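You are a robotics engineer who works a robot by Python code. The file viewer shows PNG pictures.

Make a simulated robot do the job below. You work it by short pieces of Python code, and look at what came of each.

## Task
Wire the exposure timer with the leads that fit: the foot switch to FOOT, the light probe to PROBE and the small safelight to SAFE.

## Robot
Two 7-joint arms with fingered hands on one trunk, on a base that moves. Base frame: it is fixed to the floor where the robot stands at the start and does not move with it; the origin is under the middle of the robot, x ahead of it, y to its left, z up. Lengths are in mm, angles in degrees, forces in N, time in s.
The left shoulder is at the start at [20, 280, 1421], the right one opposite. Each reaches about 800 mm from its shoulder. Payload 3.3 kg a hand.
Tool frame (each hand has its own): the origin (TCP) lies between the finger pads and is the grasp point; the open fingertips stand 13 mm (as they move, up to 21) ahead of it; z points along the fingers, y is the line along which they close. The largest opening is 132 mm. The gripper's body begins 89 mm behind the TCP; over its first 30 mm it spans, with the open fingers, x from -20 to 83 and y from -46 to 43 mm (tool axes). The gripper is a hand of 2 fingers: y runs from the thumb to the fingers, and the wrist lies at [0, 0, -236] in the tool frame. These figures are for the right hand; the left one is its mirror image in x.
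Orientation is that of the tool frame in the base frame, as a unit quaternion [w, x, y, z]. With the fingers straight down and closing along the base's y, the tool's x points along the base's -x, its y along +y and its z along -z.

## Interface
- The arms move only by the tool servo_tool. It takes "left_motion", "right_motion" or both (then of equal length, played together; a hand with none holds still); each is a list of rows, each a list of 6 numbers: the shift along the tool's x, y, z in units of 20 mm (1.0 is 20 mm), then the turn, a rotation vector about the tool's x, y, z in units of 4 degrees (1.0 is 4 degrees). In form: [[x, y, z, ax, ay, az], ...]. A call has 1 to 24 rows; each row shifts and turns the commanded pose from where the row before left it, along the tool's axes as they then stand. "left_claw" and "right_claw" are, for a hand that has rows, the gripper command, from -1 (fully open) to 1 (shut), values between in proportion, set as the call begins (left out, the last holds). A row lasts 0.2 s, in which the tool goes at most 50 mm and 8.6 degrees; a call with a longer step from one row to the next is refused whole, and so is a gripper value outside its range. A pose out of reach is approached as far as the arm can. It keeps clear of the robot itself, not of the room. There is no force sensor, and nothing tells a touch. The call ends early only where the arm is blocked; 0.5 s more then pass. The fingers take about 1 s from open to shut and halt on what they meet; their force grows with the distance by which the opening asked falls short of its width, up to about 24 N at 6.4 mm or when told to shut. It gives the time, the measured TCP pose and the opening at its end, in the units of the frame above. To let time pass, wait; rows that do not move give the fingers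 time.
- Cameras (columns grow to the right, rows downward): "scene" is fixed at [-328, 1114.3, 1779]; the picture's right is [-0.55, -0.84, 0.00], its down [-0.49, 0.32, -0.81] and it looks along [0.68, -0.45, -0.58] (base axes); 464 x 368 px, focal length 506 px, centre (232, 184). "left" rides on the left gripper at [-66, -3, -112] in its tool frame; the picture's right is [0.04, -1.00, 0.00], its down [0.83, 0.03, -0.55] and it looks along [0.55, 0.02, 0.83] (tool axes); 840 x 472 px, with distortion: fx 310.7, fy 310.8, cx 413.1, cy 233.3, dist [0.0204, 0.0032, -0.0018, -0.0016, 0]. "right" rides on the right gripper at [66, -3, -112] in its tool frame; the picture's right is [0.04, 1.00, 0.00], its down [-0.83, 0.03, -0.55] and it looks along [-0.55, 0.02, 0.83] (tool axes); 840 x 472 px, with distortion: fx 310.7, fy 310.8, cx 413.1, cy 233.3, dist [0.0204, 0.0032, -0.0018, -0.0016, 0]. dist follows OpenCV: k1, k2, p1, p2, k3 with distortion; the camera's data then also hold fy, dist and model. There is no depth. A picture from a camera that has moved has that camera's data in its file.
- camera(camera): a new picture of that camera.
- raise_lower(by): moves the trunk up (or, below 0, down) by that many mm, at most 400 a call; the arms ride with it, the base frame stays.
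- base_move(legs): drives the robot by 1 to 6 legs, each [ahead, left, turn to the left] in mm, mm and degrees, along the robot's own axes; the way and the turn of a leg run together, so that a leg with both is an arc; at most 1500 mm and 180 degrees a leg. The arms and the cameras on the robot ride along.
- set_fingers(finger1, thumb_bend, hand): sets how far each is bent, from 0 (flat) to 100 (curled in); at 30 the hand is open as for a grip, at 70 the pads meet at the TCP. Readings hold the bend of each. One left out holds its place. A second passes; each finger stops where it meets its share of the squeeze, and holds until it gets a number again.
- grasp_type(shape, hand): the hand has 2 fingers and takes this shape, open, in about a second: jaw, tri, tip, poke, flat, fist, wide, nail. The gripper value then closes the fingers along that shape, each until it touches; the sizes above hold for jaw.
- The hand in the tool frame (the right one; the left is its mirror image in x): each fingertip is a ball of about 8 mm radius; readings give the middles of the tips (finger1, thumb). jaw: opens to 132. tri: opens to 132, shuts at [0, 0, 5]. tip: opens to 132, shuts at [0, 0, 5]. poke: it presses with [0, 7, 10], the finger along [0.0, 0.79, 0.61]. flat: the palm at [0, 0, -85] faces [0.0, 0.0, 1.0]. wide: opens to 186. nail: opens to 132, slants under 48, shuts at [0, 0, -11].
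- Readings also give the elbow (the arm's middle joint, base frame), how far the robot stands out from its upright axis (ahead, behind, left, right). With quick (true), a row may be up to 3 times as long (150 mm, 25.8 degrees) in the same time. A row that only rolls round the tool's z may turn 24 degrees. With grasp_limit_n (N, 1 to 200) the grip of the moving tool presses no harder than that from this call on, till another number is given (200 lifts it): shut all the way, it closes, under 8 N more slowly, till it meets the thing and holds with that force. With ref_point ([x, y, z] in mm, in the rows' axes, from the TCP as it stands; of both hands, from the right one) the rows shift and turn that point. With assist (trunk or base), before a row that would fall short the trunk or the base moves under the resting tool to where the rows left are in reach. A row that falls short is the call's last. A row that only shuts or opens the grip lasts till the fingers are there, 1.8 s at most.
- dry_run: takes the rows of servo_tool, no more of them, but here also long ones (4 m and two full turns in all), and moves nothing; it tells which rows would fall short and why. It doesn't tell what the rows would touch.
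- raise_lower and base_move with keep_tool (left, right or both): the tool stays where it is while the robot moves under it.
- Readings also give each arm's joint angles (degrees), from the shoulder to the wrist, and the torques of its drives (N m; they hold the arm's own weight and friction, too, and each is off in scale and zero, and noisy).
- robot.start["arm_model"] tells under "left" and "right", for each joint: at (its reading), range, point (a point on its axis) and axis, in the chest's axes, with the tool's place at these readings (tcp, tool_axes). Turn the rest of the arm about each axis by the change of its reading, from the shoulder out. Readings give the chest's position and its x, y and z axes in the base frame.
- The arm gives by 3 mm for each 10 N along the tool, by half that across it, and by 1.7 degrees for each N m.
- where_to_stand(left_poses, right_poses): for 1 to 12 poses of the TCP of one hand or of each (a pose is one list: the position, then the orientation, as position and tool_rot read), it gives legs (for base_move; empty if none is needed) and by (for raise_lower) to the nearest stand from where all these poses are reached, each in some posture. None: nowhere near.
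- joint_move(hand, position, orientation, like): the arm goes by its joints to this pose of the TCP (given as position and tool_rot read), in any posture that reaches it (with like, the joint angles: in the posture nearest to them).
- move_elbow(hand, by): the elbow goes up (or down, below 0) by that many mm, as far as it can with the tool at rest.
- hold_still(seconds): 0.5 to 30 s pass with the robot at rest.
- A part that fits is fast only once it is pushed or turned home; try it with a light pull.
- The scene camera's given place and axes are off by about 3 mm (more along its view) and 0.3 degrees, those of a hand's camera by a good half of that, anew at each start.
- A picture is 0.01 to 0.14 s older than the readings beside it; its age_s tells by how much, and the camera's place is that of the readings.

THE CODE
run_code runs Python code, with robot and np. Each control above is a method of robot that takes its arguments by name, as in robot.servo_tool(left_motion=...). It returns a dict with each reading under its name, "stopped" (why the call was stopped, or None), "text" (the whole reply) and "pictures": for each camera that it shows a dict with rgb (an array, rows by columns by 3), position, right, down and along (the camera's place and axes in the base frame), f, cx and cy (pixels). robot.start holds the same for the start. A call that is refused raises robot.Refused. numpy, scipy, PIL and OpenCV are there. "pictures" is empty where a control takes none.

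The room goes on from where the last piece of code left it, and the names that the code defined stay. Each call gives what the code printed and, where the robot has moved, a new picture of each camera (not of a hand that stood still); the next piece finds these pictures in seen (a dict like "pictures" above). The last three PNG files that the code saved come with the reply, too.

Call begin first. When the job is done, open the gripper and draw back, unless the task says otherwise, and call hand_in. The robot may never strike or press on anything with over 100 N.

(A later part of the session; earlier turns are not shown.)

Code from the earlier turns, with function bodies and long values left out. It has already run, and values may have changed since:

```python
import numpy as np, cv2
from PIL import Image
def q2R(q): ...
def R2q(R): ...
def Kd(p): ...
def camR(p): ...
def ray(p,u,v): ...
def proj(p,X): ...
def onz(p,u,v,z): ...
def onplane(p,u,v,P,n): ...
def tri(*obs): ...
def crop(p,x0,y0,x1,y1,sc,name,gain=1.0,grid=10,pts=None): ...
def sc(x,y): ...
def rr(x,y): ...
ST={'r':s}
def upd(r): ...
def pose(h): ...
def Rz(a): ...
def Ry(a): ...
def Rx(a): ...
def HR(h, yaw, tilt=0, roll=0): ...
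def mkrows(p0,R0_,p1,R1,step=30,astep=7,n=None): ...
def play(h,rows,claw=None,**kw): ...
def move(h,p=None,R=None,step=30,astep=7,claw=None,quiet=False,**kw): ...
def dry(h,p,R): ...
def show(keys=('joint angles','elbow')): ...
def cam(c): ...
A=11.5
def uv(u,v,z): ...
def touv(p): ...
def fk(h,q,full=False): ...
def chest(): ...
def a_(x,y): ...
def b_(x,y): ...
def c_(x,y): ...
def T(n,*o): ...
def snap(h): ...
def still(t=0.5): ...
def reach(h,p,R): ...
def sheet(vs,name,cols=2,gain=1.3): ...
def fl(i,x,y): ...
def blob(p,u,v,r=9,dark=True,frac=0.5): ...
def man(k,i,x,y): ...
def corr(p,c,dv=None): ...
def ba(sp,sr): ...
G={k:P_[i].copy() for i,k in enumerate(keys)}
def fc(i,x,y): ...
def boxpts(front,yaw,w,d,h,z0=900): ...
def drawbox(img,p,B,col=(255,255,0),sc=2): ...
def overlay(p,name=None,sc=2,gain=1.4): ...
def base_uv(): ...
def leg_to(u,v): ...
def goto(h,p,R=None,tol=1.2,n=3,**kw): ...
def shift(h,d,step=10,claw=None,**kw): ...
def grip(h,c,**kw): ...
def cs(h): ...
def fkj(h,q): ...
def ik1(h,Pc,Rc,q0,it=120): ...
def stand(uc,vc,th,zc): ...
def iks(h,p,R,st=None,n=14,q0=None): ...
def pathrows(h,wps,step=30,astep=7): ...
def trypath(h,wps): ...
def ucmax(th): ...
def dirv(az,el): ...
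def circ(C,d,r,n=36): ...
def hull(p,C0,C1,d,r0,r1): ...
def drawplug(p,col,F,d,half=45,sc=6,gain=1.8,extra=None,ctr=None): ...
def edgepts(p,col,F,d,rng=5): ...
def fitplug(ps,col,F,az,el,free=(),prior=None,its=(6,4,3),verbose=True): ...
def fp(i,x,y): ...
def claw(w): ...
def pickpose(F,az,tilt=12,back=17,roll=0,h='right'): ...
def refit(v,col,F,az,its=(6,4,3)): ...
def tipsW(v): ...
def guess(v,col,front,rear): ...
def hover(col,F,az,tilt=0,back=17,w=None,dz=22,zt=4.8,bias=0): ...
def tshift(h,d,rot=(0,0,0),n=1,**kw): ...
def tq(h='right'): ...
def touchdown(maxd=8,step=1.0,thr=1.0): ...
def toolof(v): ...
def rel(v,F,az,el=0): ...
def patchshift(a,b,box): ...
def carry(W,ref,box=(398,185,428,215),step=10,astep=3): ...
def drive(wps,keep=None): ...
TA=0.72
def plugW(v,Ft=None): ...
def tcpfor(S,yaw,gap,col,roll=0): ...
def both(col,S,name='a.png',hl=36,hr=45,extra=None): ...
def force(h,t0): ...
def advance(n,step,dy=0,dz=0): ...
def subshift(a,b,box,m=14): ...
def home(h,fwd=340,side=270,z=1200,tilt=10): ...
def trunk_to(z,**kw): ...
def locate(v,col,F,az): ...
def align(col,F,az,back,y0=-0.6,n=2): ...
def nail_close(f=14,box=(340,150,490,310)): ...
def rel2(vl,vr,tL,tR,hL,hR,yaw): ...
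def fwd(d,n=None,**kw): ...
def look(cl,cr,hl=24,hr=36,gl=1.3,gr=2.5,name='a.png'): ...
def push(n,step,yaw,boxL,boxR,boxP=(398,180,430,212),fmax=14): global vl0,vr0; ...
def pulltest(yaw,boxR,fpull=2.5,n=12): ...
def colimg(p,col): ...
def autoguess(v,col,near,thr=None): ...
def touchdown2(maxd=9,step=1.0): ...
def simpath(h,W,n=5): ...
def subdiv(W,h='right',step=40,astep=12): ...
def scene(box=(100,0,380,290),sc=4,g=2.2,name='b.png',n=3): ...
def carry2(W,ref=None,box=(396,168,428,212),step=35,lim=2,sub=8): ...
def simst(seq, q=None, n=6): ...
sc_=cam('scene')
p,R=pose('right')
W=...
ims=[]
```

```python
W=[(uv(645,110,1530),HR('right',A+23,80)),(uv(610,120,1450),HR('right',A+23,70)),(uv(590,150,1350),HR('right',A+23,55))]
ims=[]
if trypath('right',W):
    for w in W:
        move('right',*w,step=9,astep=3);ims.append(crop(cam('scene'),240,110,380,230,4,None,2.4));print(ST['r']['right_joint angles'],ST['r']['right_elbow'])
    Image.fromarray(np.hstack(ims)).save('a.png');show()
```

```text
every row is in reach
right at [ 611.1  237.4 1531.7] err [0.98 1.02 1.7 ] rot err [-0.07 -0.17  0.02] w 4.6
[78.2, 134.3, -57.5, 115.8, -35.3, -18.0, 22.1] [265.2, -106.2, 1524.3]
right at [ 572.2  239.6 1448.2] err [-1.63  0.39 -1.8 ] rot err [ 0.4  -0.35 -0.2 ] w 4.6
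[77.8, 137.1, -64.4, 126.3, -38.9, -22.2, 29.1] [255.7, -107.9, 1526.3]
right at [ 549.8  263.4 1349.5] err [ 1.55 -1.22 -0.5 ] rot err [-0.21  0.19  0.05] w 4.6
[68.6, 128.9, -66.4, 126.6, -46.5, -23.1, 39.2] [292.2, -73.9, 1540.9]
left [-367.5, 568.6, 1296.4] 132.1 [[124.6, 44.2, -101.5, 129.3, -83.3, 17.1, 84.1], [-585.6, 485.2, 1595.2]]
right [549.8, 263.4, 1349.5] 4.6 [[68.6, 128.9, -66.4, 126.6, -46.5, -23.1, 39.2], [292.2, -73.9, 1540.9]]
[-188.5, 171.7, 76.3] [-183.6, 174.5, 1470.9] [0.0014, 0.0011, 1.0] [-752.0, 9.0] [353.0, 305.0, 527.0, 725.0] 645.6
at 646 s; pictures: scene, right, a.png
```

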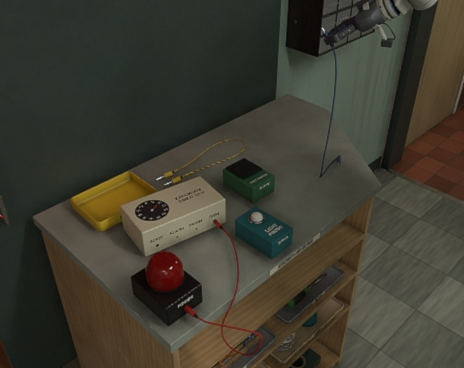

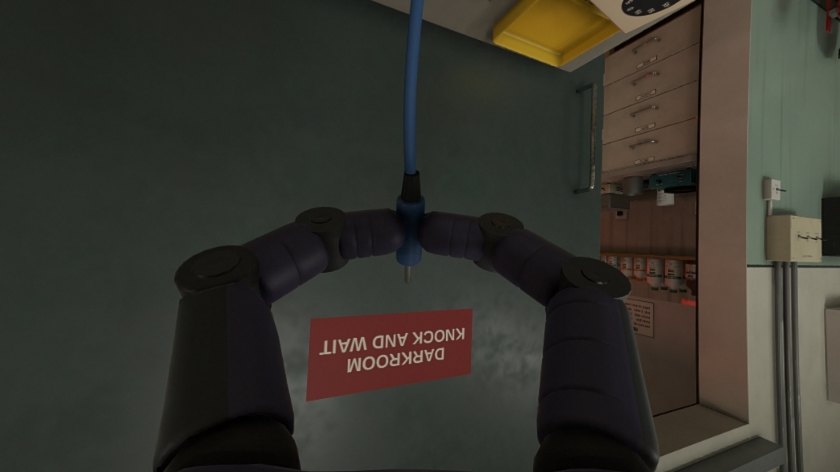

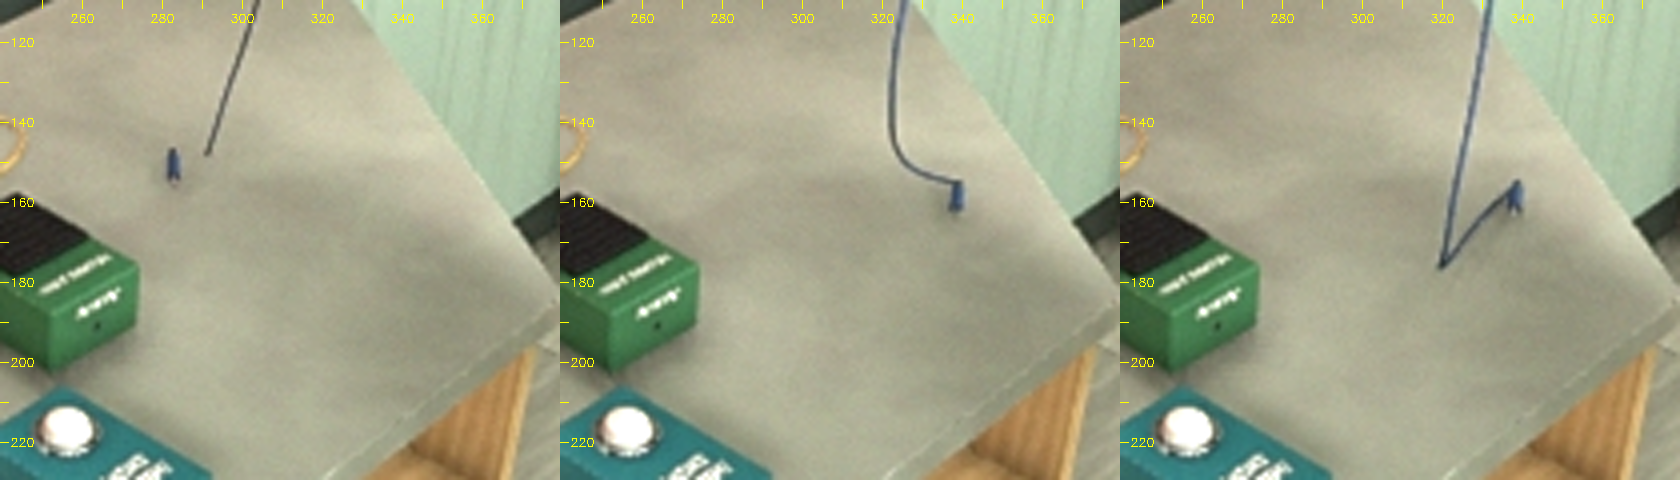

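```python
sc_=cam('scene');print(touv(onz(sc_,339,155,905)),touv(onz(sc_,338.5,162,905)),touv(onz(sc_,320,176,902)))
W=[(uv(600,230,1320),HR('right',A+30,50)),(uv(600,300,1270),HR('right',A+35,42))]
simpath('right',W)
ims=[]
if trypath('right',W):
    for w in W:
        move('right',*w,step=9,astep=3);ims.append(crop(cam('scene'),240,110,380,230,4,None,2.4));print(ST['r']['right_joint angles'],ST['r']['right_elbow'])
    Image.fromarray(np.hstack(ims)).save('a.png');show()
```

```text
[635.3  -60.83 905.  ] [612.17 -25.57 905.  ] [608.55  74.72 902.  ]
[ 54. 114. -55. 119. -48. -23.  41.] 33 [ 338.  -79. 1540.] 0.0
[  8. 106. -18. 107. -47. -18.  43.] 37 [ 380.   -6. 1544.] 0.0
every row is in reach
right at [ 541.9  347.4 1320.2] err [-0.2  2.4  0.2] rot err [-0.14  0.33  0.14] w 4.6
[61.7, 112.8, -58.7, 118.1, -52.0, -22.3, 39.2] [344.8, -10.9, 1528.8]
right at [ 528.4  411.9 1268.7] err [ 0.26 -1.7  -1.3 ] rot err [ 0.08 -0.16 -0.21] w 4.6
[57.7, 95.6, -52.5, 106.3, -61.2, -22.8, 35.8] [375.4, 59.3, 1489.9]
left [-367.5, 568.7, 1296.4] 132.1 [[124.7, 44.4, -101.4, 129.7, -83.3, 17.2, 84.4], [-584.0, 487.7, 1597.6]]
right [528.4, 411.9, 1268.7] 4.6 [[57.7, 95.6, -52.5, 106.3, -61.2, -22.8, 35.8], [375.4, 59.3, 1489.9]]
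[-188.5, 171.7, 76.3] [-182.5, 175.4, 1469.7] [0.0018, 0.002, 1.0] [-752.0, 9.0] [423.0, 305.0, 527.0, 685.0] 650.7
at 651 s; pictures: scene, right, a.png
```

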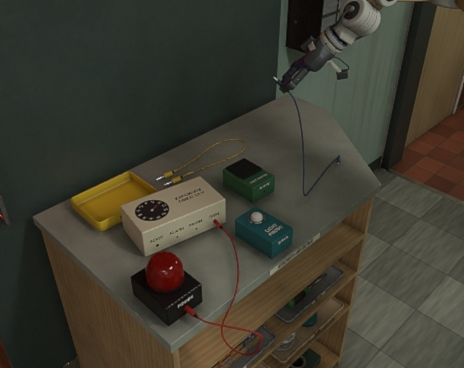

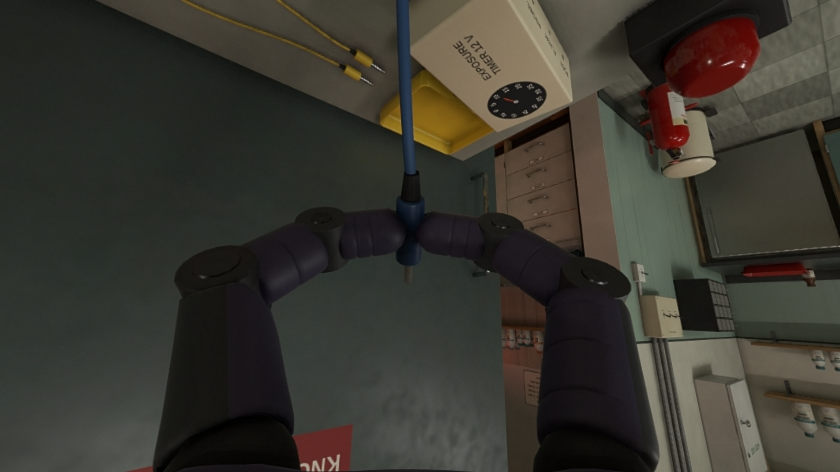

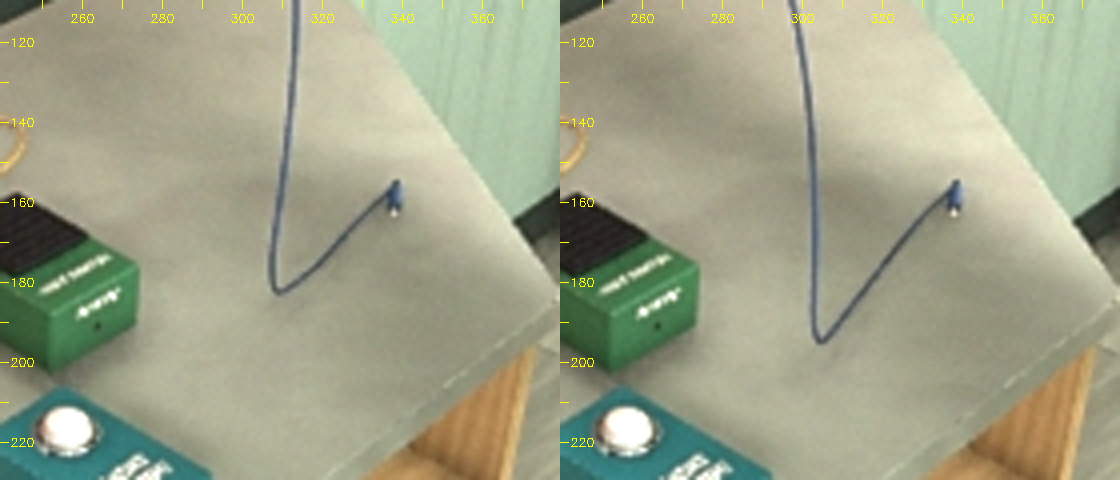

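```python
W=[(uv(590,340,1220),HR('right',A+35,35)),(uv(570,380,1170),HR('right',A+35,25)),(uv(545,400,1130),HR('right',A+35,12))]
simpath('right',W)
ims=[]
if trypath('right',W):
    for w in W:
        move('right',*w,step=9,astep=3);ims.append(crop(cam('scene'),240,110,380,230,4,None,2.4));print(ST['r']['right_joint angles'],ST['r']['right_elbow'])
    Image.fromarray(np.hstack(ims)).save('a.png');show()
```

```text
[ 87.  82. -84.  95. -66. -24.  38.] 18 [ 405.   43. 1468.] 0.0
[ 91.  68. -97.  80. -66. -15.  40.] 18 [ 411.  114. 1469.] 0.0
[  91.   52. -105.   58.  -69.    1.   37.] 15 [ 397.  191. 1466.] 0.0
every row is in reach
right at [ 510.7  453.  1221.5] err [0.33 2.2  1.5 ] rot err [-0.19 -0.45  0.09] w 4.6
[58.9, 81.0, -50.9, 94.9, -70.4, -26.6, 34.3] [383.3, 124.1, 1449.0]
right at [ 482.7  484.8 1170.1] err [-0.1  -1.21  0.1 ] rot err [-0.03  0.24 -0.05] w 4.6
[66.5, 67.2, -57.9, 78.0, -76.8, -25.3, 32.2] [375.9, 192.6, 1428.8]
right at [ 455.5  500.5 1129.4] err [ 1.19 -0.13 -0.6 ] rot err [ 0.18 -0.16 -0.18] w 4.6
[76.4, 53.4, -70.8, 52.8, -80.3, -16.8, 25.3] [347.1, 259.6, 1429.0]
left [-367.8, 568.5, 1296.5] 132.1 [[125.2, 44.4, -101.1, 129.9, -83.5, 17.8, 84.6], [-588.0, 484.0, 1596.1]]
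right [455.5, 500.5, 1129.4] 4.6 [[76.4, 53.4, -70.8, 52.8, -80.3, -16.8, 25.3], [347.1, 259.6, 1429.0]]
[-188.5, 171.7, 76.3] [-183.0, 177.1, 1467.7] [0.0016, 0.0029, 1.0] [-752.0, 9.0] [504.0, 305.0, 527.0, 604.0] 657.3
at 657 s; pictures: scene, right, a.png
```

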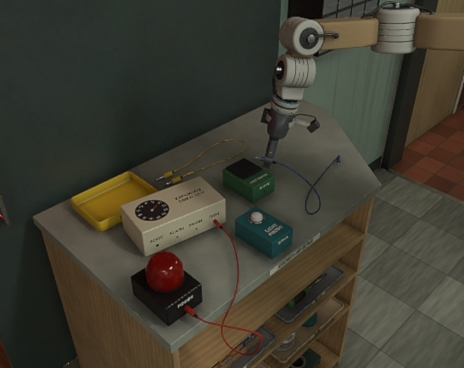

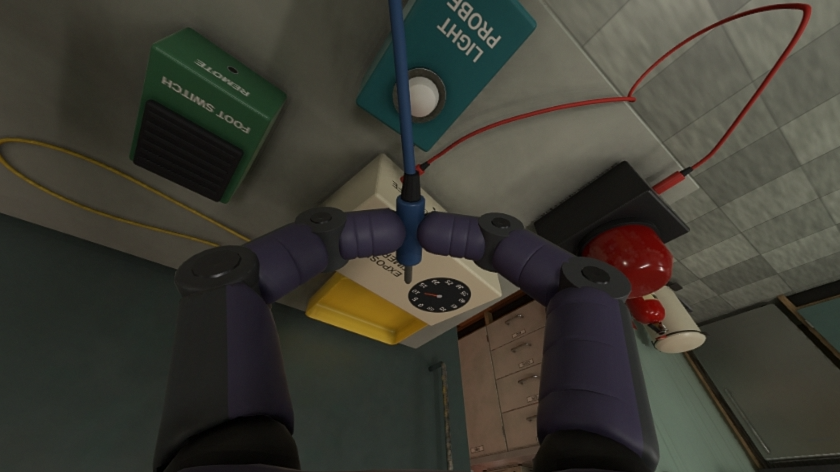

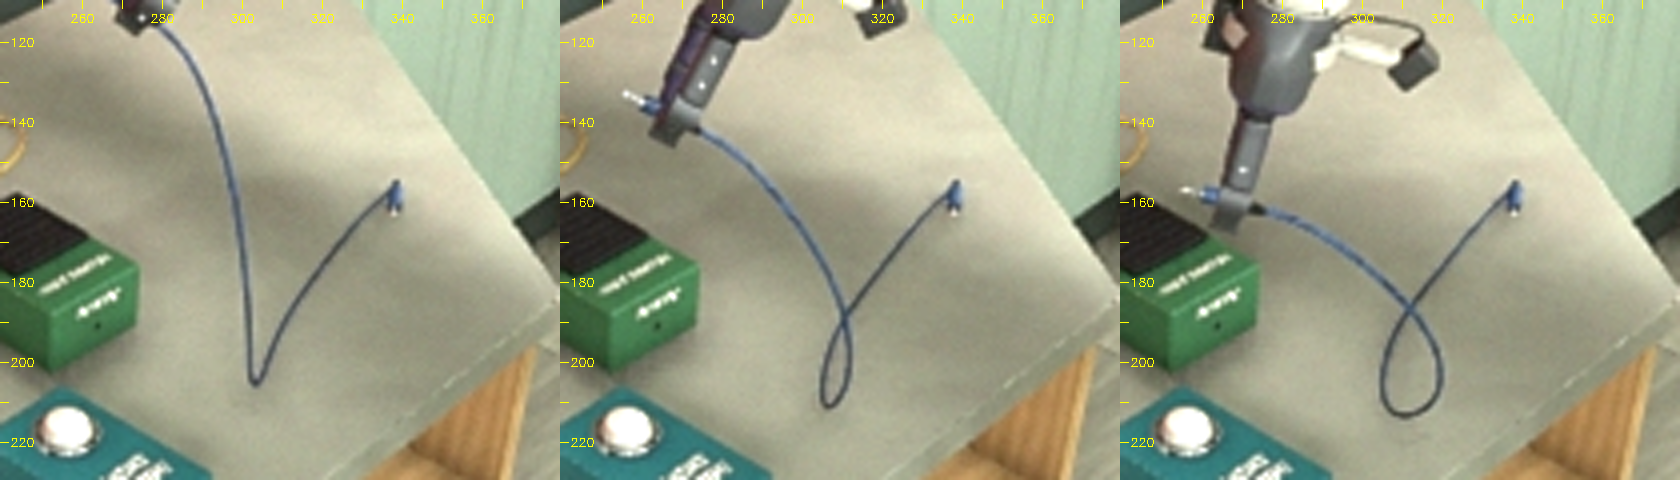

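```python
drive([(-20,260,60)],keep='right')
move('right',uv(560,420,1120),HR('right',A+20,0),step=9,astep=3)
drive([(60,420,30)],keep='right')
move('right',uv(570,440,1100),HR('right',A+0,0),step=9,astep=3)
drive([(110,640,0)],keep='right');show()
scene((100,100,400,340),4,n=1)
```

```text
base [-20.38 258.96  60.  ] tool [ 544.4  400.1 1128.2] [76.6, 59.1, -79.6, 100.9, -84.9, -17.9, 65.0] 4.6 t 661.7
right at [ 466.9  523.8 1120.7] err [1.88 0.59 0.7 ] rot err [ 0.2  -0.3  -0.07] w 4.6
base [ 62.22 418.7   30.2 ] tool [ 562.35  420.12 1120.5 ] [87.9, 27.8, -96.7, 81.3, -82.2, -0.8, 63.7] 4.6 t 672.7
right at [ 469.   543.7 1100.7] err [-1.84 -1.11  0.7 ] rot err [0.23 0.02 0.21] w 4.3
base [114.34 638.22   0.  ] tool [ 572.11  443.54 1100.9 ] [92.0, 14.1, -112.6, 69.0, -69.9, 9.5, 56.1] 4.3 t 684.4
left [260.5, 987.2, 1295.4] 132.1 [[124.8, 44.4, -101.3, 130.2, -83.3, 17.2, 84.9], [89.9, 1144.8, 1596.7]]
right [472.2, 548.7, 1100.9] 4.3 [[92.0, 14.1, -112.6, 69.0, -69.9, 9.5, 56.1], [347.8, 392.7, 1470.4]]
[-15.2, 648.2, 11.5] [-12.7, 650.8, 1471.4] [0.0034, 0.0013, 1.0] [-753.0, 8.0] [509.0, 307.0, 530.0, 399.0] 684.4
at 684 s; pictures: scene, right, left, b.png
```

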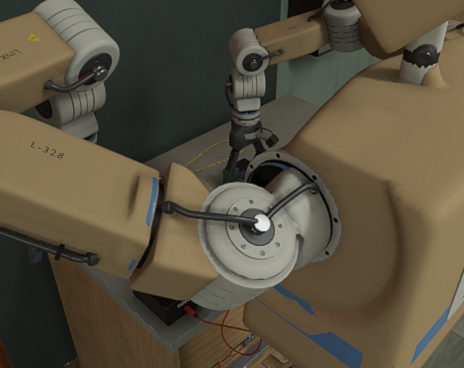

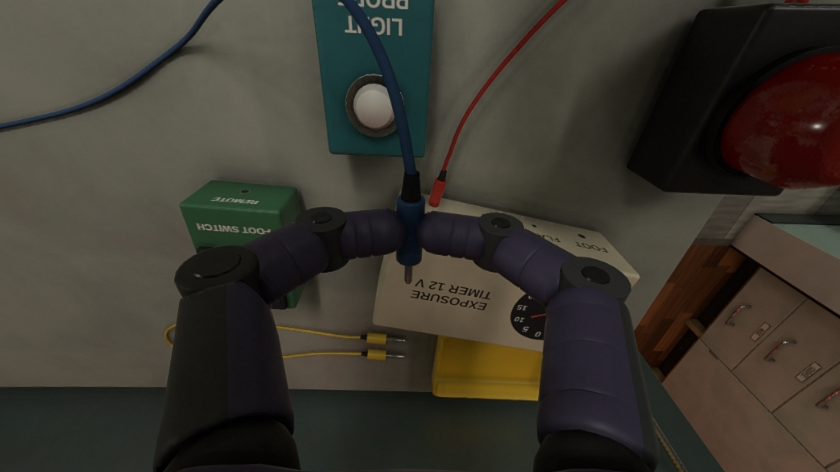

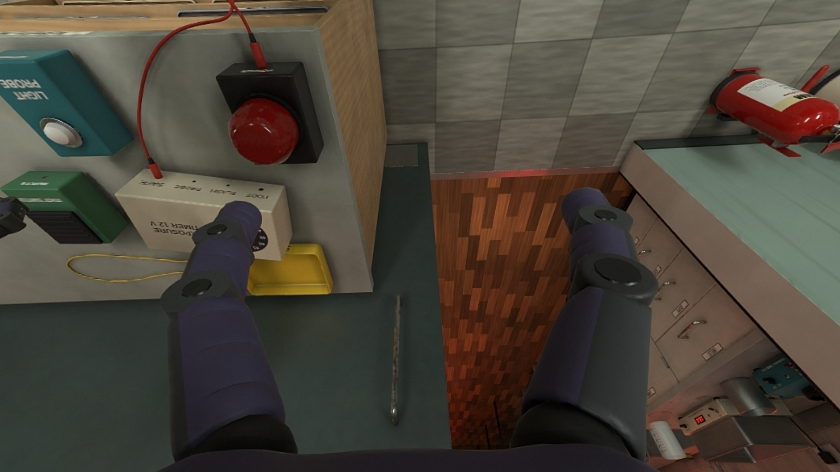

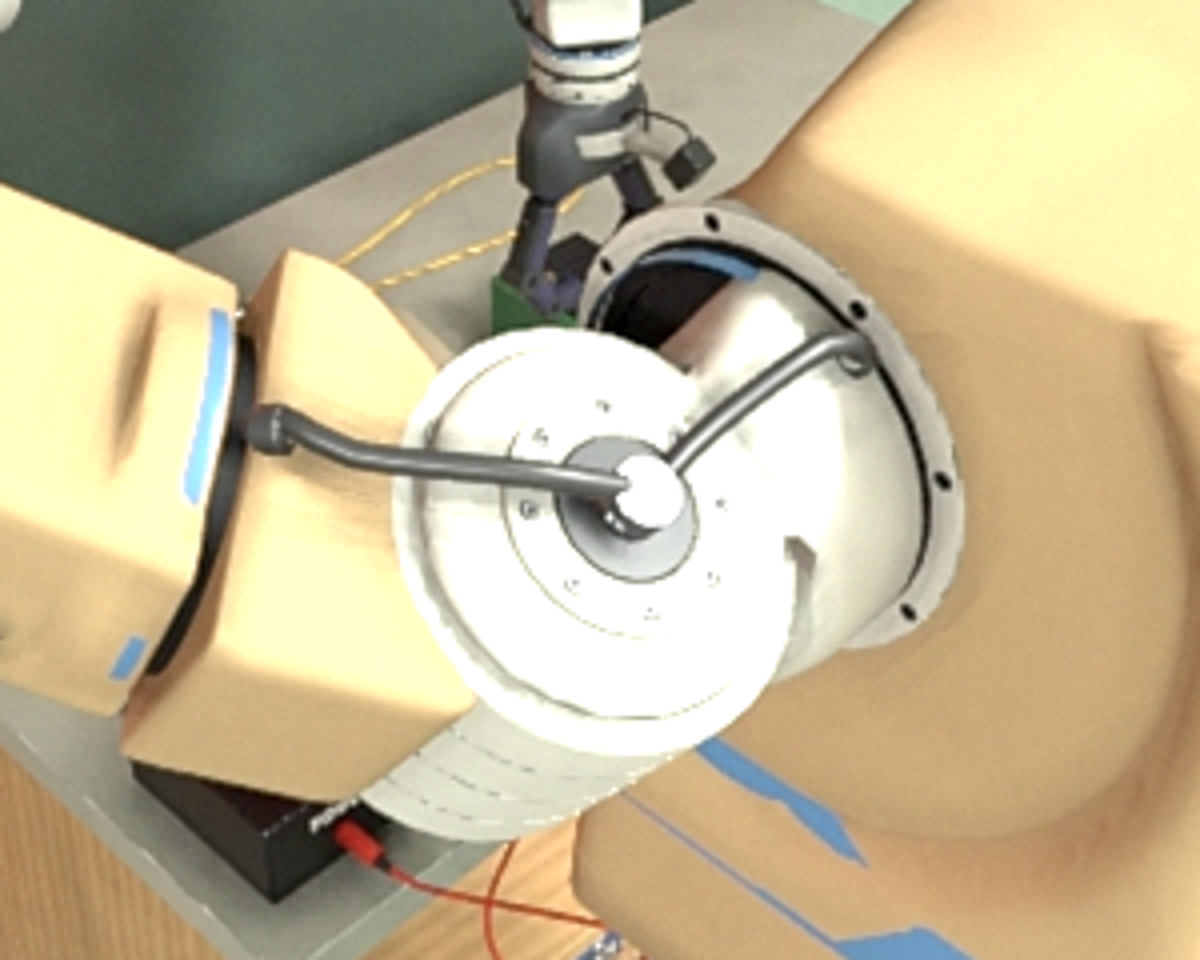

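```python
trunk_to(1360,keep_tool='right');show()
grip('left',claw(70))
W=[(np.array([400,900,1170.]),HR('left',-40,20)),(np.array([505,790,1120.]),HR('left',-85,35)),(np.array([505,780,1055.]),HR('left',-85,35))]
if trypath('left',W): play('left',pathrows('left',W,step=20,astep=6))
show()
FT=np.array([-16.5,-1.5,-8.])
p,R=tcpfor(G['PROBE'],TA,25,'blue',roll=-8);print(p,touv(p))
W=[(p+[-10,-20,130],HR('right',TA,0,0)),(p+[0,0,70],R)]
carry2(W)
```

```text
left [259.6, 985.9, 1182.9] 132.1 [[124.2, 44.6, -100.5, 130.5, -83.8, 17.0, 85.1], [93.6, 1143.6, 1485.6]]
right [472.1, 548.6, 1101.1] 4.3 [[105.2, 15.7, -107.8, 74.0, -81.0, 17.5, 57.3], [343.5, 383.1, 1427.6]]
[-15.2, 648.2, 11.5] [-11.6, 651.2, 1360.5] [0.006, 0.0019, 1.0] [-641.0, 119.0] [508.0, 307.0, 530.0, 405.0] 686.6
width 69.9 [[-0.3, 41.9, 5.2], [-0.2, -44.3, 4.6]] [49.0, 49.0]
every row is in reach
left [510.2, 778.7, 1055.4] 69.9 [[86.0, -9.9, -139.6, 15.9, -16.8, 68.2, -16.0], [236.1, 919.7, 1322.2]]
right [472.5, 546.5, 1100.4] 4.3 [[105.3, 15.9, -107.6, 74.5, -81.0, 17.3, 57.6], [342.0, 385.8, 1425.8]]
[-15.2, 648.2, 11.5] [-12.4, 649.5, 1360.8] [0.0071, 0.001, 1.0] [-641.0, 119.0] [621.0, 307.0, 340.0, 407.0] 694.2
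[492.45 643.19 920.17] [610.8  532.1  920.17]
right hand would fall short: row 20, 21, 22, 23, 24 (row 20: the arm would meet the robot's body; short by 6.0 mm and 1.0 degrees; another posture of the arm reaches the last pose; with assist the robot looks for a place from which the rows are in reach)
at 694 s; pictures: scene, left
```

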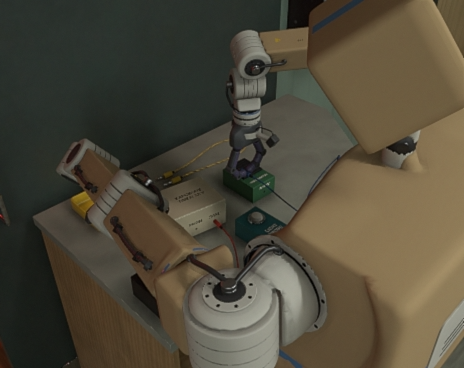

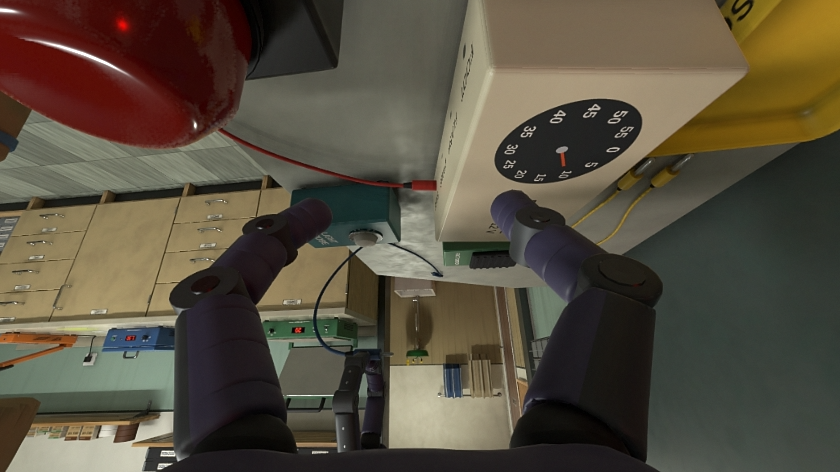

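```python
p,R=tcpfor(G['PROBE'],TA,0,'blue',roll=-8)
pl,Rl=np.array([497,783,1050.]),HR('left',-70,38)
for st in [(114,638,0,1360),(130,690,0,1360),(130,690,0,1330),(130,720,0,1330),(150,690,0,1330),(130,660,8,1330),(140,720,-5,1330)]:
    a=iks('right',p,R,st=st,q0=np.array(ST['r']['right_joint angles']))[0];b=iks('left',pl,Rl,st=st,q0=np.array(ST['r']['left_joint angles']))[0]
    print(st,a[0].round(),round(a[3],1),'|',b[0].round(),round(b[3],1))
p,R=tcpfor(G['PROBE'],TA,25,'blue',roll=0)
trypath('right',[(p+[-10,-20,130],HR('right',TA,0,0)),(p+[0,0,70],R)])
trypath('right',[(p+[-10,-60,130],HR('right',TA,0,0)),(p+[0,-40,70],R),(p+[0,-40,0],R)])
```

```text
(114, 638, 0, 1360) [  81.  -22. -147.    9.   -3.   75.  118.] 258.7 | [ 83.   9. -94.  47. -53.  24. -38.] 0.0
(130, 690, 0, 1360) [  82.  -19. -147.   23.  -37.   58.   87.] 167.0 | [ 82.   4. -92.  49. -52.  18. -33.] 0.0
(130, 690, 0, 1330) [  85.  -19. -147.   26.  -46.   55.   80.] 123.1 | [ 86.   5. -93.  53. -53.  20. -29.] 0.0
(130, 720, 0, 1330) [  84.  -15. -147.   26.  -52.   49.   71.] 75.9 | [ 87.  -1. -94.  46. -52.  21. -28.] 0.0
(150, 690, 0, 1330) [  84.  -16. -147.   28.  -60.   40.   68.] 2.6 | [ 85.  10. -91.  63. -52.  14. -25.] 0.0
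(130, 660, 8, 1330) [  84.   -9. -133.   29.  -69.   29.   63.] 0.0 | [  90.   -8. -109.   35.  -44.   39.  -28.] 0.0
(140, 720, -5, 1330) [  86.  -21. -147.   25.  -41.   58.   81.] 152.7 | [ 85.  12. -89.  65. -52.  11. -22.] 0.0
every row is in reach
every row is in reach
at 694 s; pictures: scene
```

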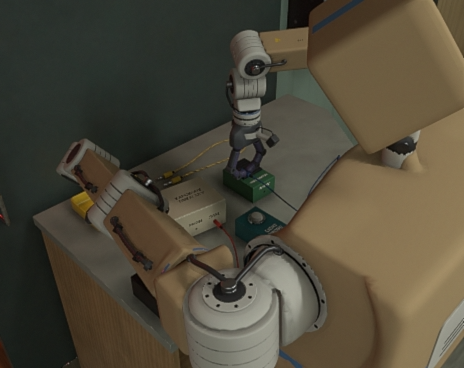

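```python
p,R=tcpfor(G['PROBE'],TA,-14.5,'blue',roll=-5)
pl,Rl=np.array([497,783,1050.]),HR('left',-65,42)
qr=np.array([84,-5,-120,40,-69,29,63.]);ql=np.array([83,9,-94,47,-53,24,-38.])
res=[]
for u_ in (130,145):
  for v_ in (660,700,740):
    for th in (0,6,12):
      for z_ in (1300,1330):
        st=(u_,v_,th,z_);a=iks('right',p,R,st=st,q0=qr)[0];b=iks('left',pl,Rl,st=st,q0=ql)[0]
        if a[3]<1 and b[3]<1: res.append((min(a[0][3],b[0][3]),st,a[0].round(),b[0].round()))
for r_ in sorted(res,key=lambda r:-r[0])[:14]: print(r_)
```

```text
(np.float64(48.52111934444793), (145, 740, 6, 1300), array([  90.,   12., -118.,   53.,  -72.,   14.,   60.]), array([ 88.,  -7., -92.,  49., -48.,  18., -21.]))
(np.float64(46.294381536275914), (145, 660, 12, 1300), array([  91.,   10., -118.,   58.,  -71.,   14.,   72.]), array([ 89.,  -4., -95.,  46., -49.,  27., -28.]))
(np.float64(46.26745091641406), (145, 700, 6, 1300), array([  89.,    4., -120.,   46.,  -72.,   17.,   61.]), array([ 87.,   1., -89.,  56., -51.,  16., -23.]))
(np.float64(45.462283792288986), (145, 740, 6, 1330), array([  85.,   10., -115.,   46.,  -71.,   11.,   55.]), array([ 84.,  -8., -92.,  45., -47.,  17., -25.]))
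(np.float64(43.10638573127698), (145, 660, 12, 1330), array([  86.,    9., -116.,   52.,  -71.,   11.,   69.]), array([ 86.,  -5., -96.,  43., -48.,  26., -31.]))
(np.float64(41.43332853914915), (145, 700, 12, 1300), array([  92.,   18., -118.,   65.,  -71.,   11.,   71.]), array([  91.,  -11., -101.,   41.,  -44.,   30.,  -22.]))
(np.float64(40.2880386397171), (130, 740, 6, 1300), array([  88.,    7., -120.,   41.,  -73.,   18.,   53.]), array([ 90., -11., -99.,  40., -44.,  26., -19.]))
(np.float64(38.47366881681387), (145, 700, 12, 1330), array([  86.,   17., -115.,   60.,  -70.,    8.,   68.]), array([  87.,  -13., -103.,   38.,  -41.,   30.,  -23.]))
(np.float64(37.895284908980884), (130, 660, 12, 1300), array([  90.,    7., -119.,   49.,  -72.,   17.,   67.]), array([  91.,   -9., -104.,   38.,  -43.,   36.,  -24.]))
(np.float64(37.81028733929367), (145, 700, 6, 1330), array([  84.,    2., -117.,   38.,  -72.,   15.,   56.]), array([ 83.,   0., -89.,  53., -50.,  14., -27.]))
(np.float64(35.74743491055052), (145, 740, 12, 1300), array([  92.,   25., -117.,   69.,  -71.,    9.,   68.]), array([  92.,  -19., -112.,   36.,  -33.,   36.,  -10.]))
(np.float64(35.495947442777016), (145, 660, 6, 1300), array([  88.,   -5., -124.,   35.,  -72.,   24.,   61.]), array([ 87.,   8., -89.,  62., -52.,  17., -24.]))
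(np.float64(35.06598829813921), (130, 660, 12, 1330), array([  84.,    5., -117.,   41.,  -72.,   14.,   62.]), array([  88.,  -10., -107.,   35.,  -40.,   37.,  -25.]))
(np.float64(34.0638822808245), (130, 700, 12, 1300), array([  91.,   15., -118.,   57.,  -71.,   14.,   66.]), array([  92.,  -16., -113.,   34.,  -34.,   40.,  -14.]))
at 694 s; pictures: none, as the robot has not moved
```

```python
move('left',[497,800,1120.],Rl,step=15,astep=5)
move('right',uv(590,480,1080),HR('right',TA,0,0),step=9,astep=3)
drive([(140,735,6)],keep='both')
trunk_to(1320,keep_tool='both');show()
move('left',[497,783,1052.],Rl,step=15,astep=5)
p,R=tcpfor(G['PROBE'],TA,25,'blue',roll=-5)
W=[(p+[0,0,110],R),(p+[0,0,50],R)]
carry2(W);show()
```

```text
left at [ 491.6  800.9 1120.7] err [-5.4  0.9  0.7] rot err [-0.28 -0.11 -0.04] w 69.9
right at [ 483.7  588.9 1080.7] err [1.24 0.91 0.7 ] rot err [ 0.23  0.12 -0.03] w 4.3
base [134.99 739.74   6.7 ] tool [ 591.79  479.54 1081.3 ] [109.8, 35.3, -117.4, 93.1, -73.1, 15.2, 73.4] 4.3 t 701.0
left [492.9, 800.9, 1119.9] 69.9 [[96.9, -1.5, -96.7, 57.0, -45.8, 22.8, -12.5], [208.1, 1076.6, 1350.2]]
right [483.3, 587.1, 1080.3] 4.3 [[115.1, 35.1, -116.1, 93.1, -77.3, 19.5, 72.7], [357.7, 417.3, 1417.9]]
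[-15.2, 751.8, 18.2] [-5.5, 747.9, 1322.1] [0.009, 0.0016, 1.0] [-602.0, 159.0] [567.0, 283.0, 332.0, 503.0] 702.4
left at [ 496.4  783.8 1051.5] err [-0.6  0.8 -0.5] rot err [-0.13 -0.34 -0.03] w 69.9
every row is in reach
[ 597.  499. 1065.] rear 0 0 0.89 tip 0 -1 0.94 w 4.3 [ 114.   29. -119.   90.  -74.   20.   75.]
[ 605.  515. 1047.] rear 0 0 0.94 tip 0 0 0.97 w 4.3 [ 111.   24. -120.   85.  -74.   19.   76.]
[ 611.  535. 1029.] rear 0 0 0.98 tip 0 0 0.99 w 4.3 [ 108.   18. -120.   79.  -74.   19.   76.]
[ 611.  530. 1001.] rear 0 0 0.99 tip 0 0 0.96 w 4.3 [ 104.   19. -121.   79.  -71.   16.   76.]
[611. 533. 970.] rear 0 0 0.99 tip 0 -1 0.77 w 4.3 [ 101.   17. -124.   77.  -67.   15.   76.]
left [495.8, 785.4, 1052.2] 69.9 [[89.2, -5.9, -100.2, 50.8, -40.7, 20.8, -16.0], [213.1, 1053.0, 1311.2]]
right [492.0, 644.2, 970.5] 4.3 [[100.9, 16.9, -123.7, 76.7, -67.1, 15.4, 76.5], [381.3, 510.9, 1357.4]]
[-15.2, 751.8, 18.2] [-5.8, 748.9, 1319.9] [0.0094, 0.0021, 1.0] [-602.0, 159.0] [565.0, 283.0, 336.0, 420.0] 711.5
at 711 s; pictures: scene, right, left
```

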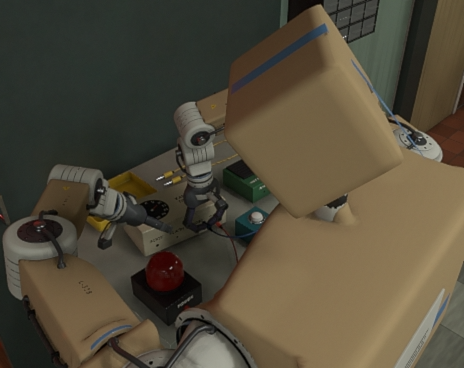

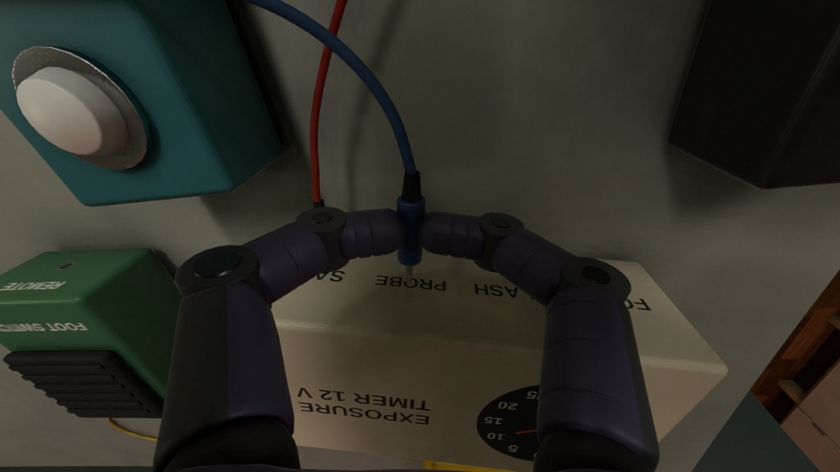

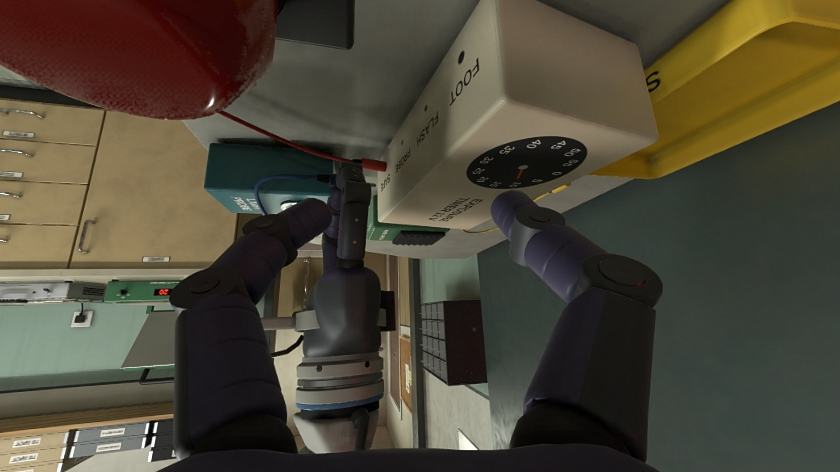

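```python
p,R=tcpfor(G['PROBE'],TA,12,'blue',roll=-5)
goto('right',p+[0,0,12],R,step=6)
p,R=tcpfor(G['PROBE'],TA,8,'blue',roll=-5)
goto('right',p,R,step=4,tol=0.9)
grip('right',1,grasp_limit_n=200)
vl,vr=both('blue',G['PROBE'],hl=24,hr=45)
print(proj(vl,G['PROBE']),proj(vr,G['PROBE']))
```

```text
right at [505.4 643.1 934.4] uv [623.47 529.43 934.4 ] err [-0.05 -0.68  2.2 ] rot [ 0.3  -0.43 -0.01] w 4.3
right at [507.9 643.5 921.5] uv [626.   529.32 921.5 ] err [-1.55 -0.33  1.3 ] rot [ 0.3   0.15 -0.04] w 4.3
width 4.0 [[0.1, 8.8, -11.8], [0.1, -12.1, -11.8]] [74.0, 58.0]
tip-hole [-7.9  -0.05  0.24] dir az 0.8 el -0.3
[[400.97 143.18]] [[409.11 299.64]]
at 718 s; pictures: scene, right, a.png
```

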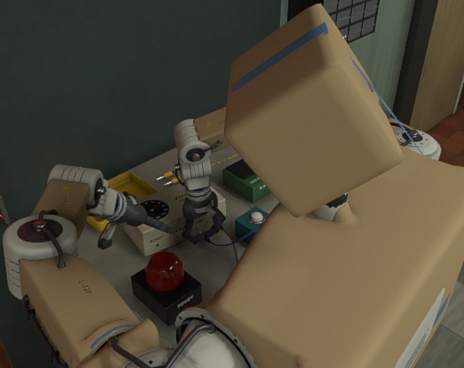

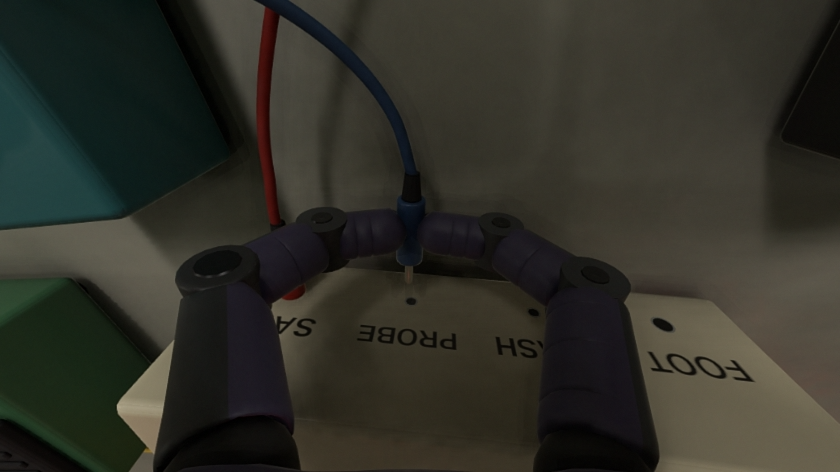

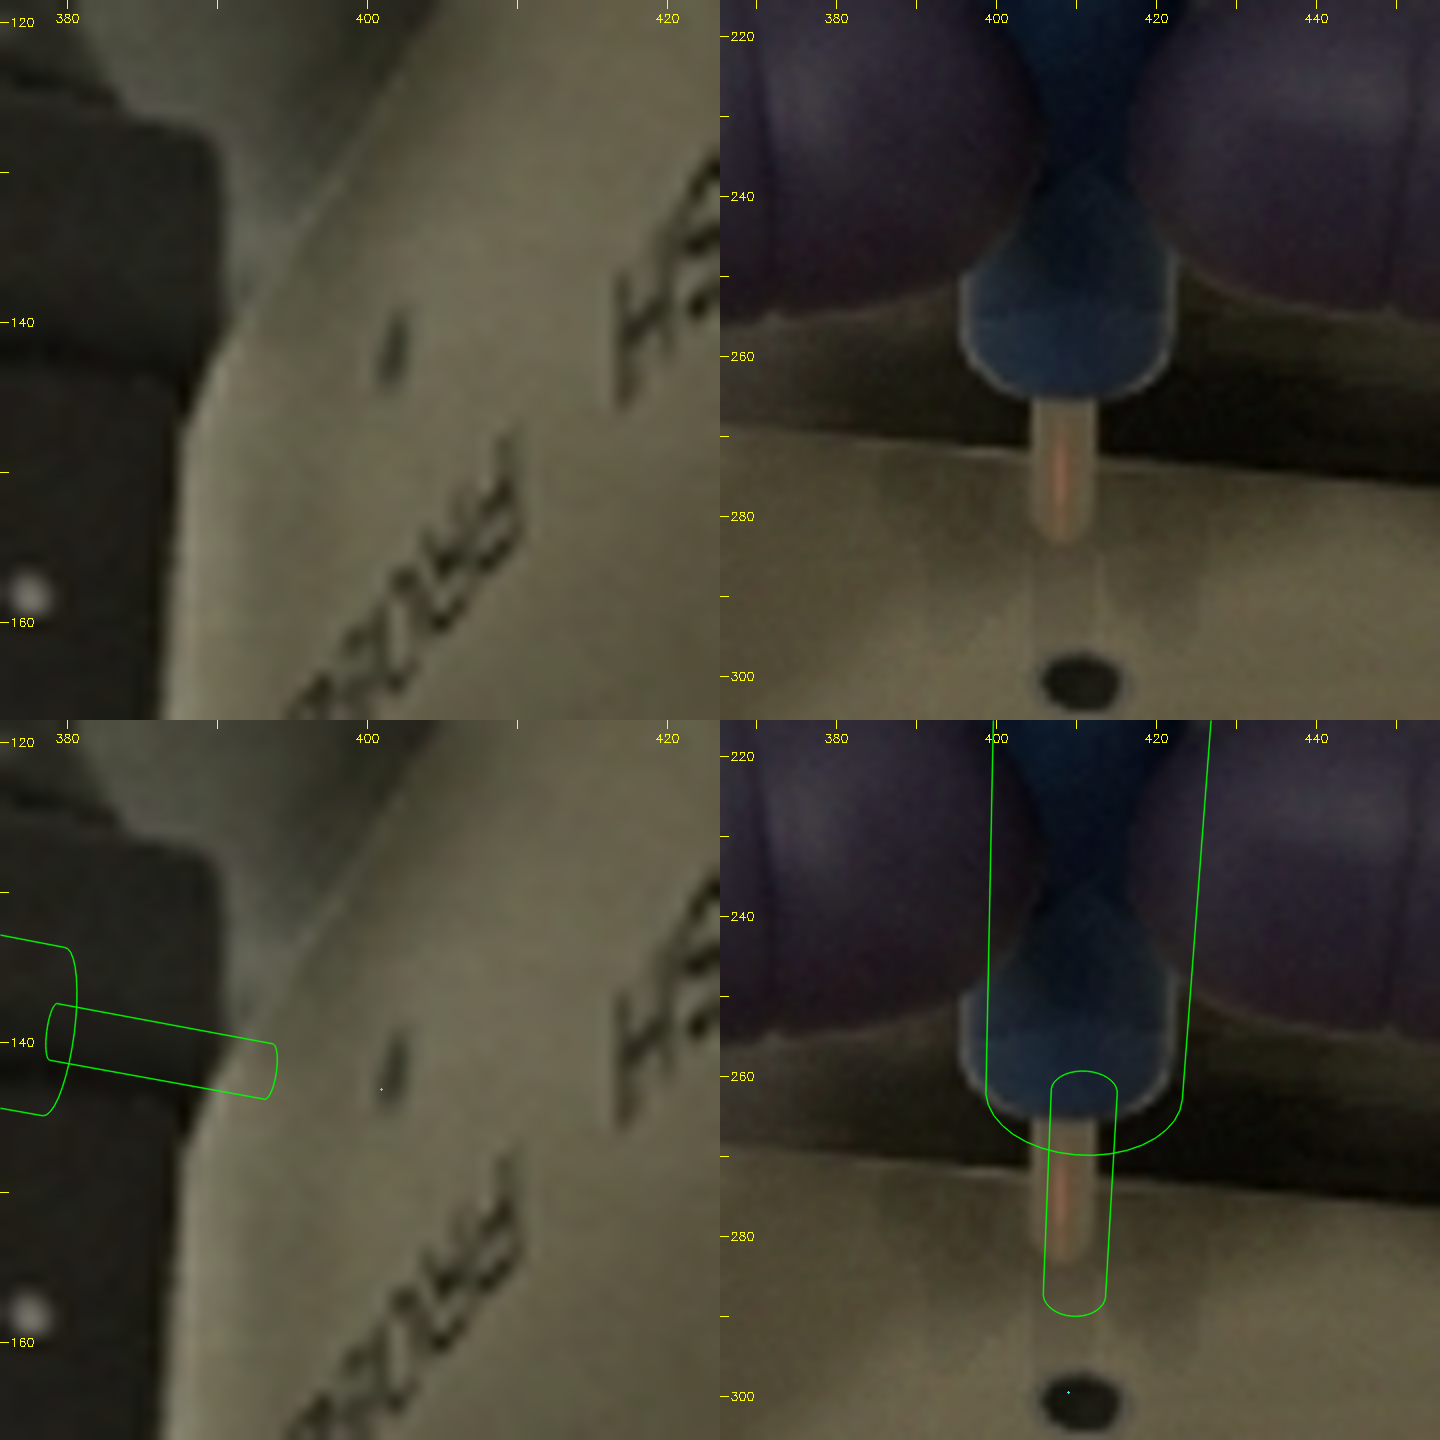

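```python
W=[(np.array([548,783,1045.]),HR('left',-72,42))]
if trypath('left',W): move('left',*W[0],step=8)
vl=cs('left');print(vl['position'],ST['r']['left_joint angles'])
vl,vr=look(proj(vl,G['PROBE'])[0]+[-8,0],(410,290),hl=20,hr=30,gl=1.6,gr=2.5)
```

```text
every row is in reach
left at [ 516.1  783.5 1050.2] err [-31.9   0.5   5.2] rot err [-0.17 -0.02  4.54] w 69.9
[ 470.81  901.8  1087.45] [89.1, -15.7, -108.6, 30.0, -38.4, 36.2, -19.2]
at 720 s; pictures: scene, left, a.png
```

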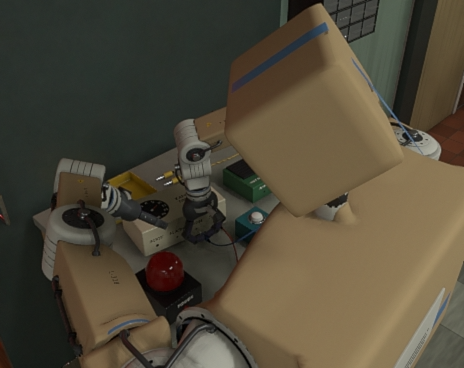

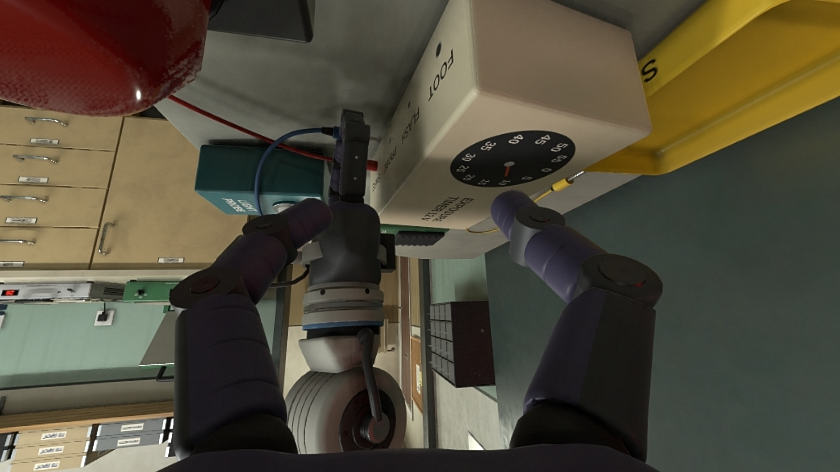

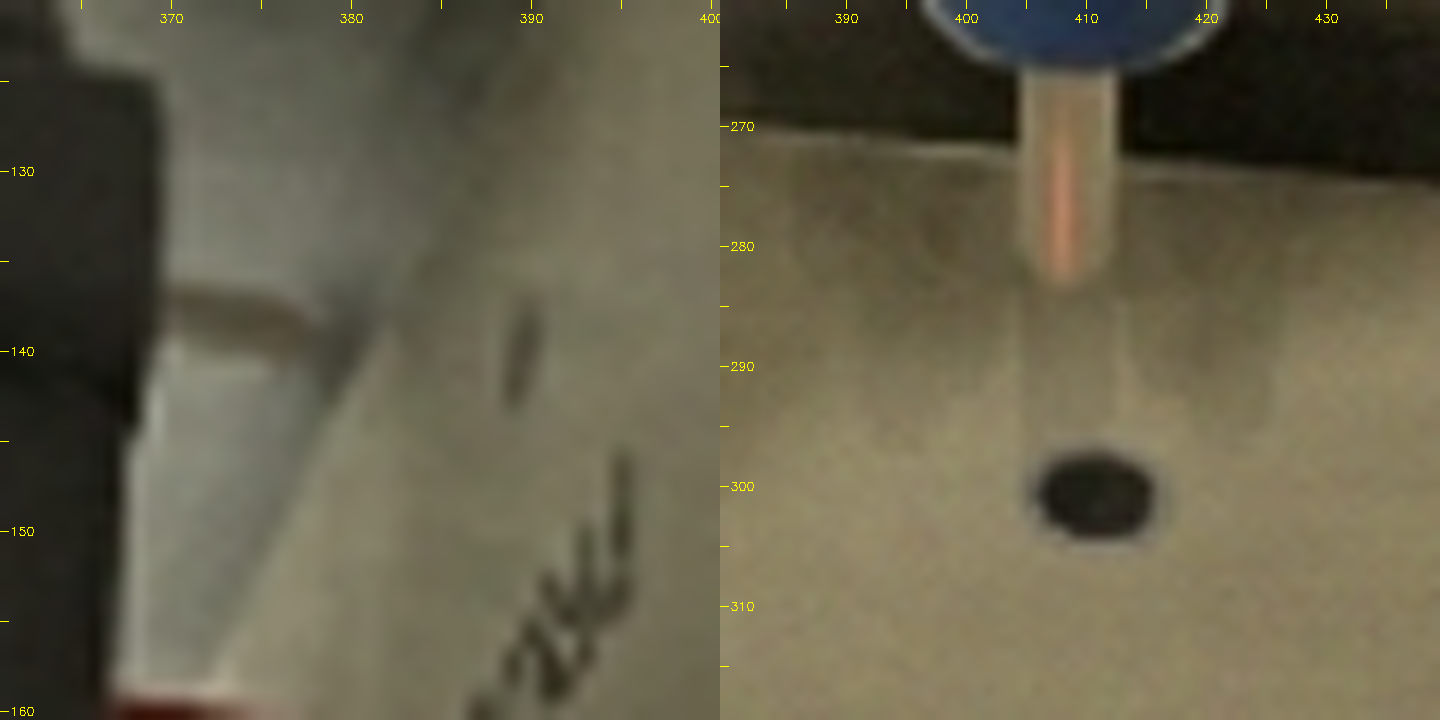

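```python
print(ST['r']['stopped']);print(ST['r']['text'][:700])
d=rel2(vl,vr,(378.6,139.0),(408.3,283.4),(389.5,140.0),(410.8,300.9),TA)
```

```text
None
time: 720.0
left_position: [516.1, 783.5, 1050.2]
left_tool_rot: [0.2, 0.776, -0.518, 0.299]
left_width: 69.9
left_shape: jaw
left_bend: [49.0, 49.0]
left_fingertips: [[-0.3, 41.9, 5.2], [-0.2, -44.3, 4.6]]
left_joint angles: [89.1, -15.7, -108.6, 30.0, -38.4, 36.2, -19.2]
left_joint torques: [18.26, -0.04, 4.03, -2.14, 0.52, 0.2, 0.02]
left_elbow: [215.9, 1006.5, 1309.7]
left hand out of reach, approached as far as the arm can: row 4 (row 4: the arm would meet the robot's body; short by 7.0 mm and 1.0 degrees)
right_position: [507.7, 643.5, 921.3]
right_tool_rot: [-0.002, -0.007, 0.999, -0.041]
right_width: 3.6
right_shape: nail
right_bend: [74.0, 88.0]
right_fingertips: [[0.1, 8.8, -11.8],
tip [538.6  642.81 927.5 ] [0.58 0.58] hole [548.92 644.52 927.69] [0.69 0.69] hole-tip (fwd,left,up) [10.34  1.58  0.19]
at 720 s; pictures: none, as the robot has not moved
```

```python
fwd([7,1.4,0.1]);still(0.6)
vl,vr=look((386,140),(410,285),hl=15,hr=24,gl=1.6,gr=2.5)
```

```text
at 722 s; pictures: scene, right, a.png
```

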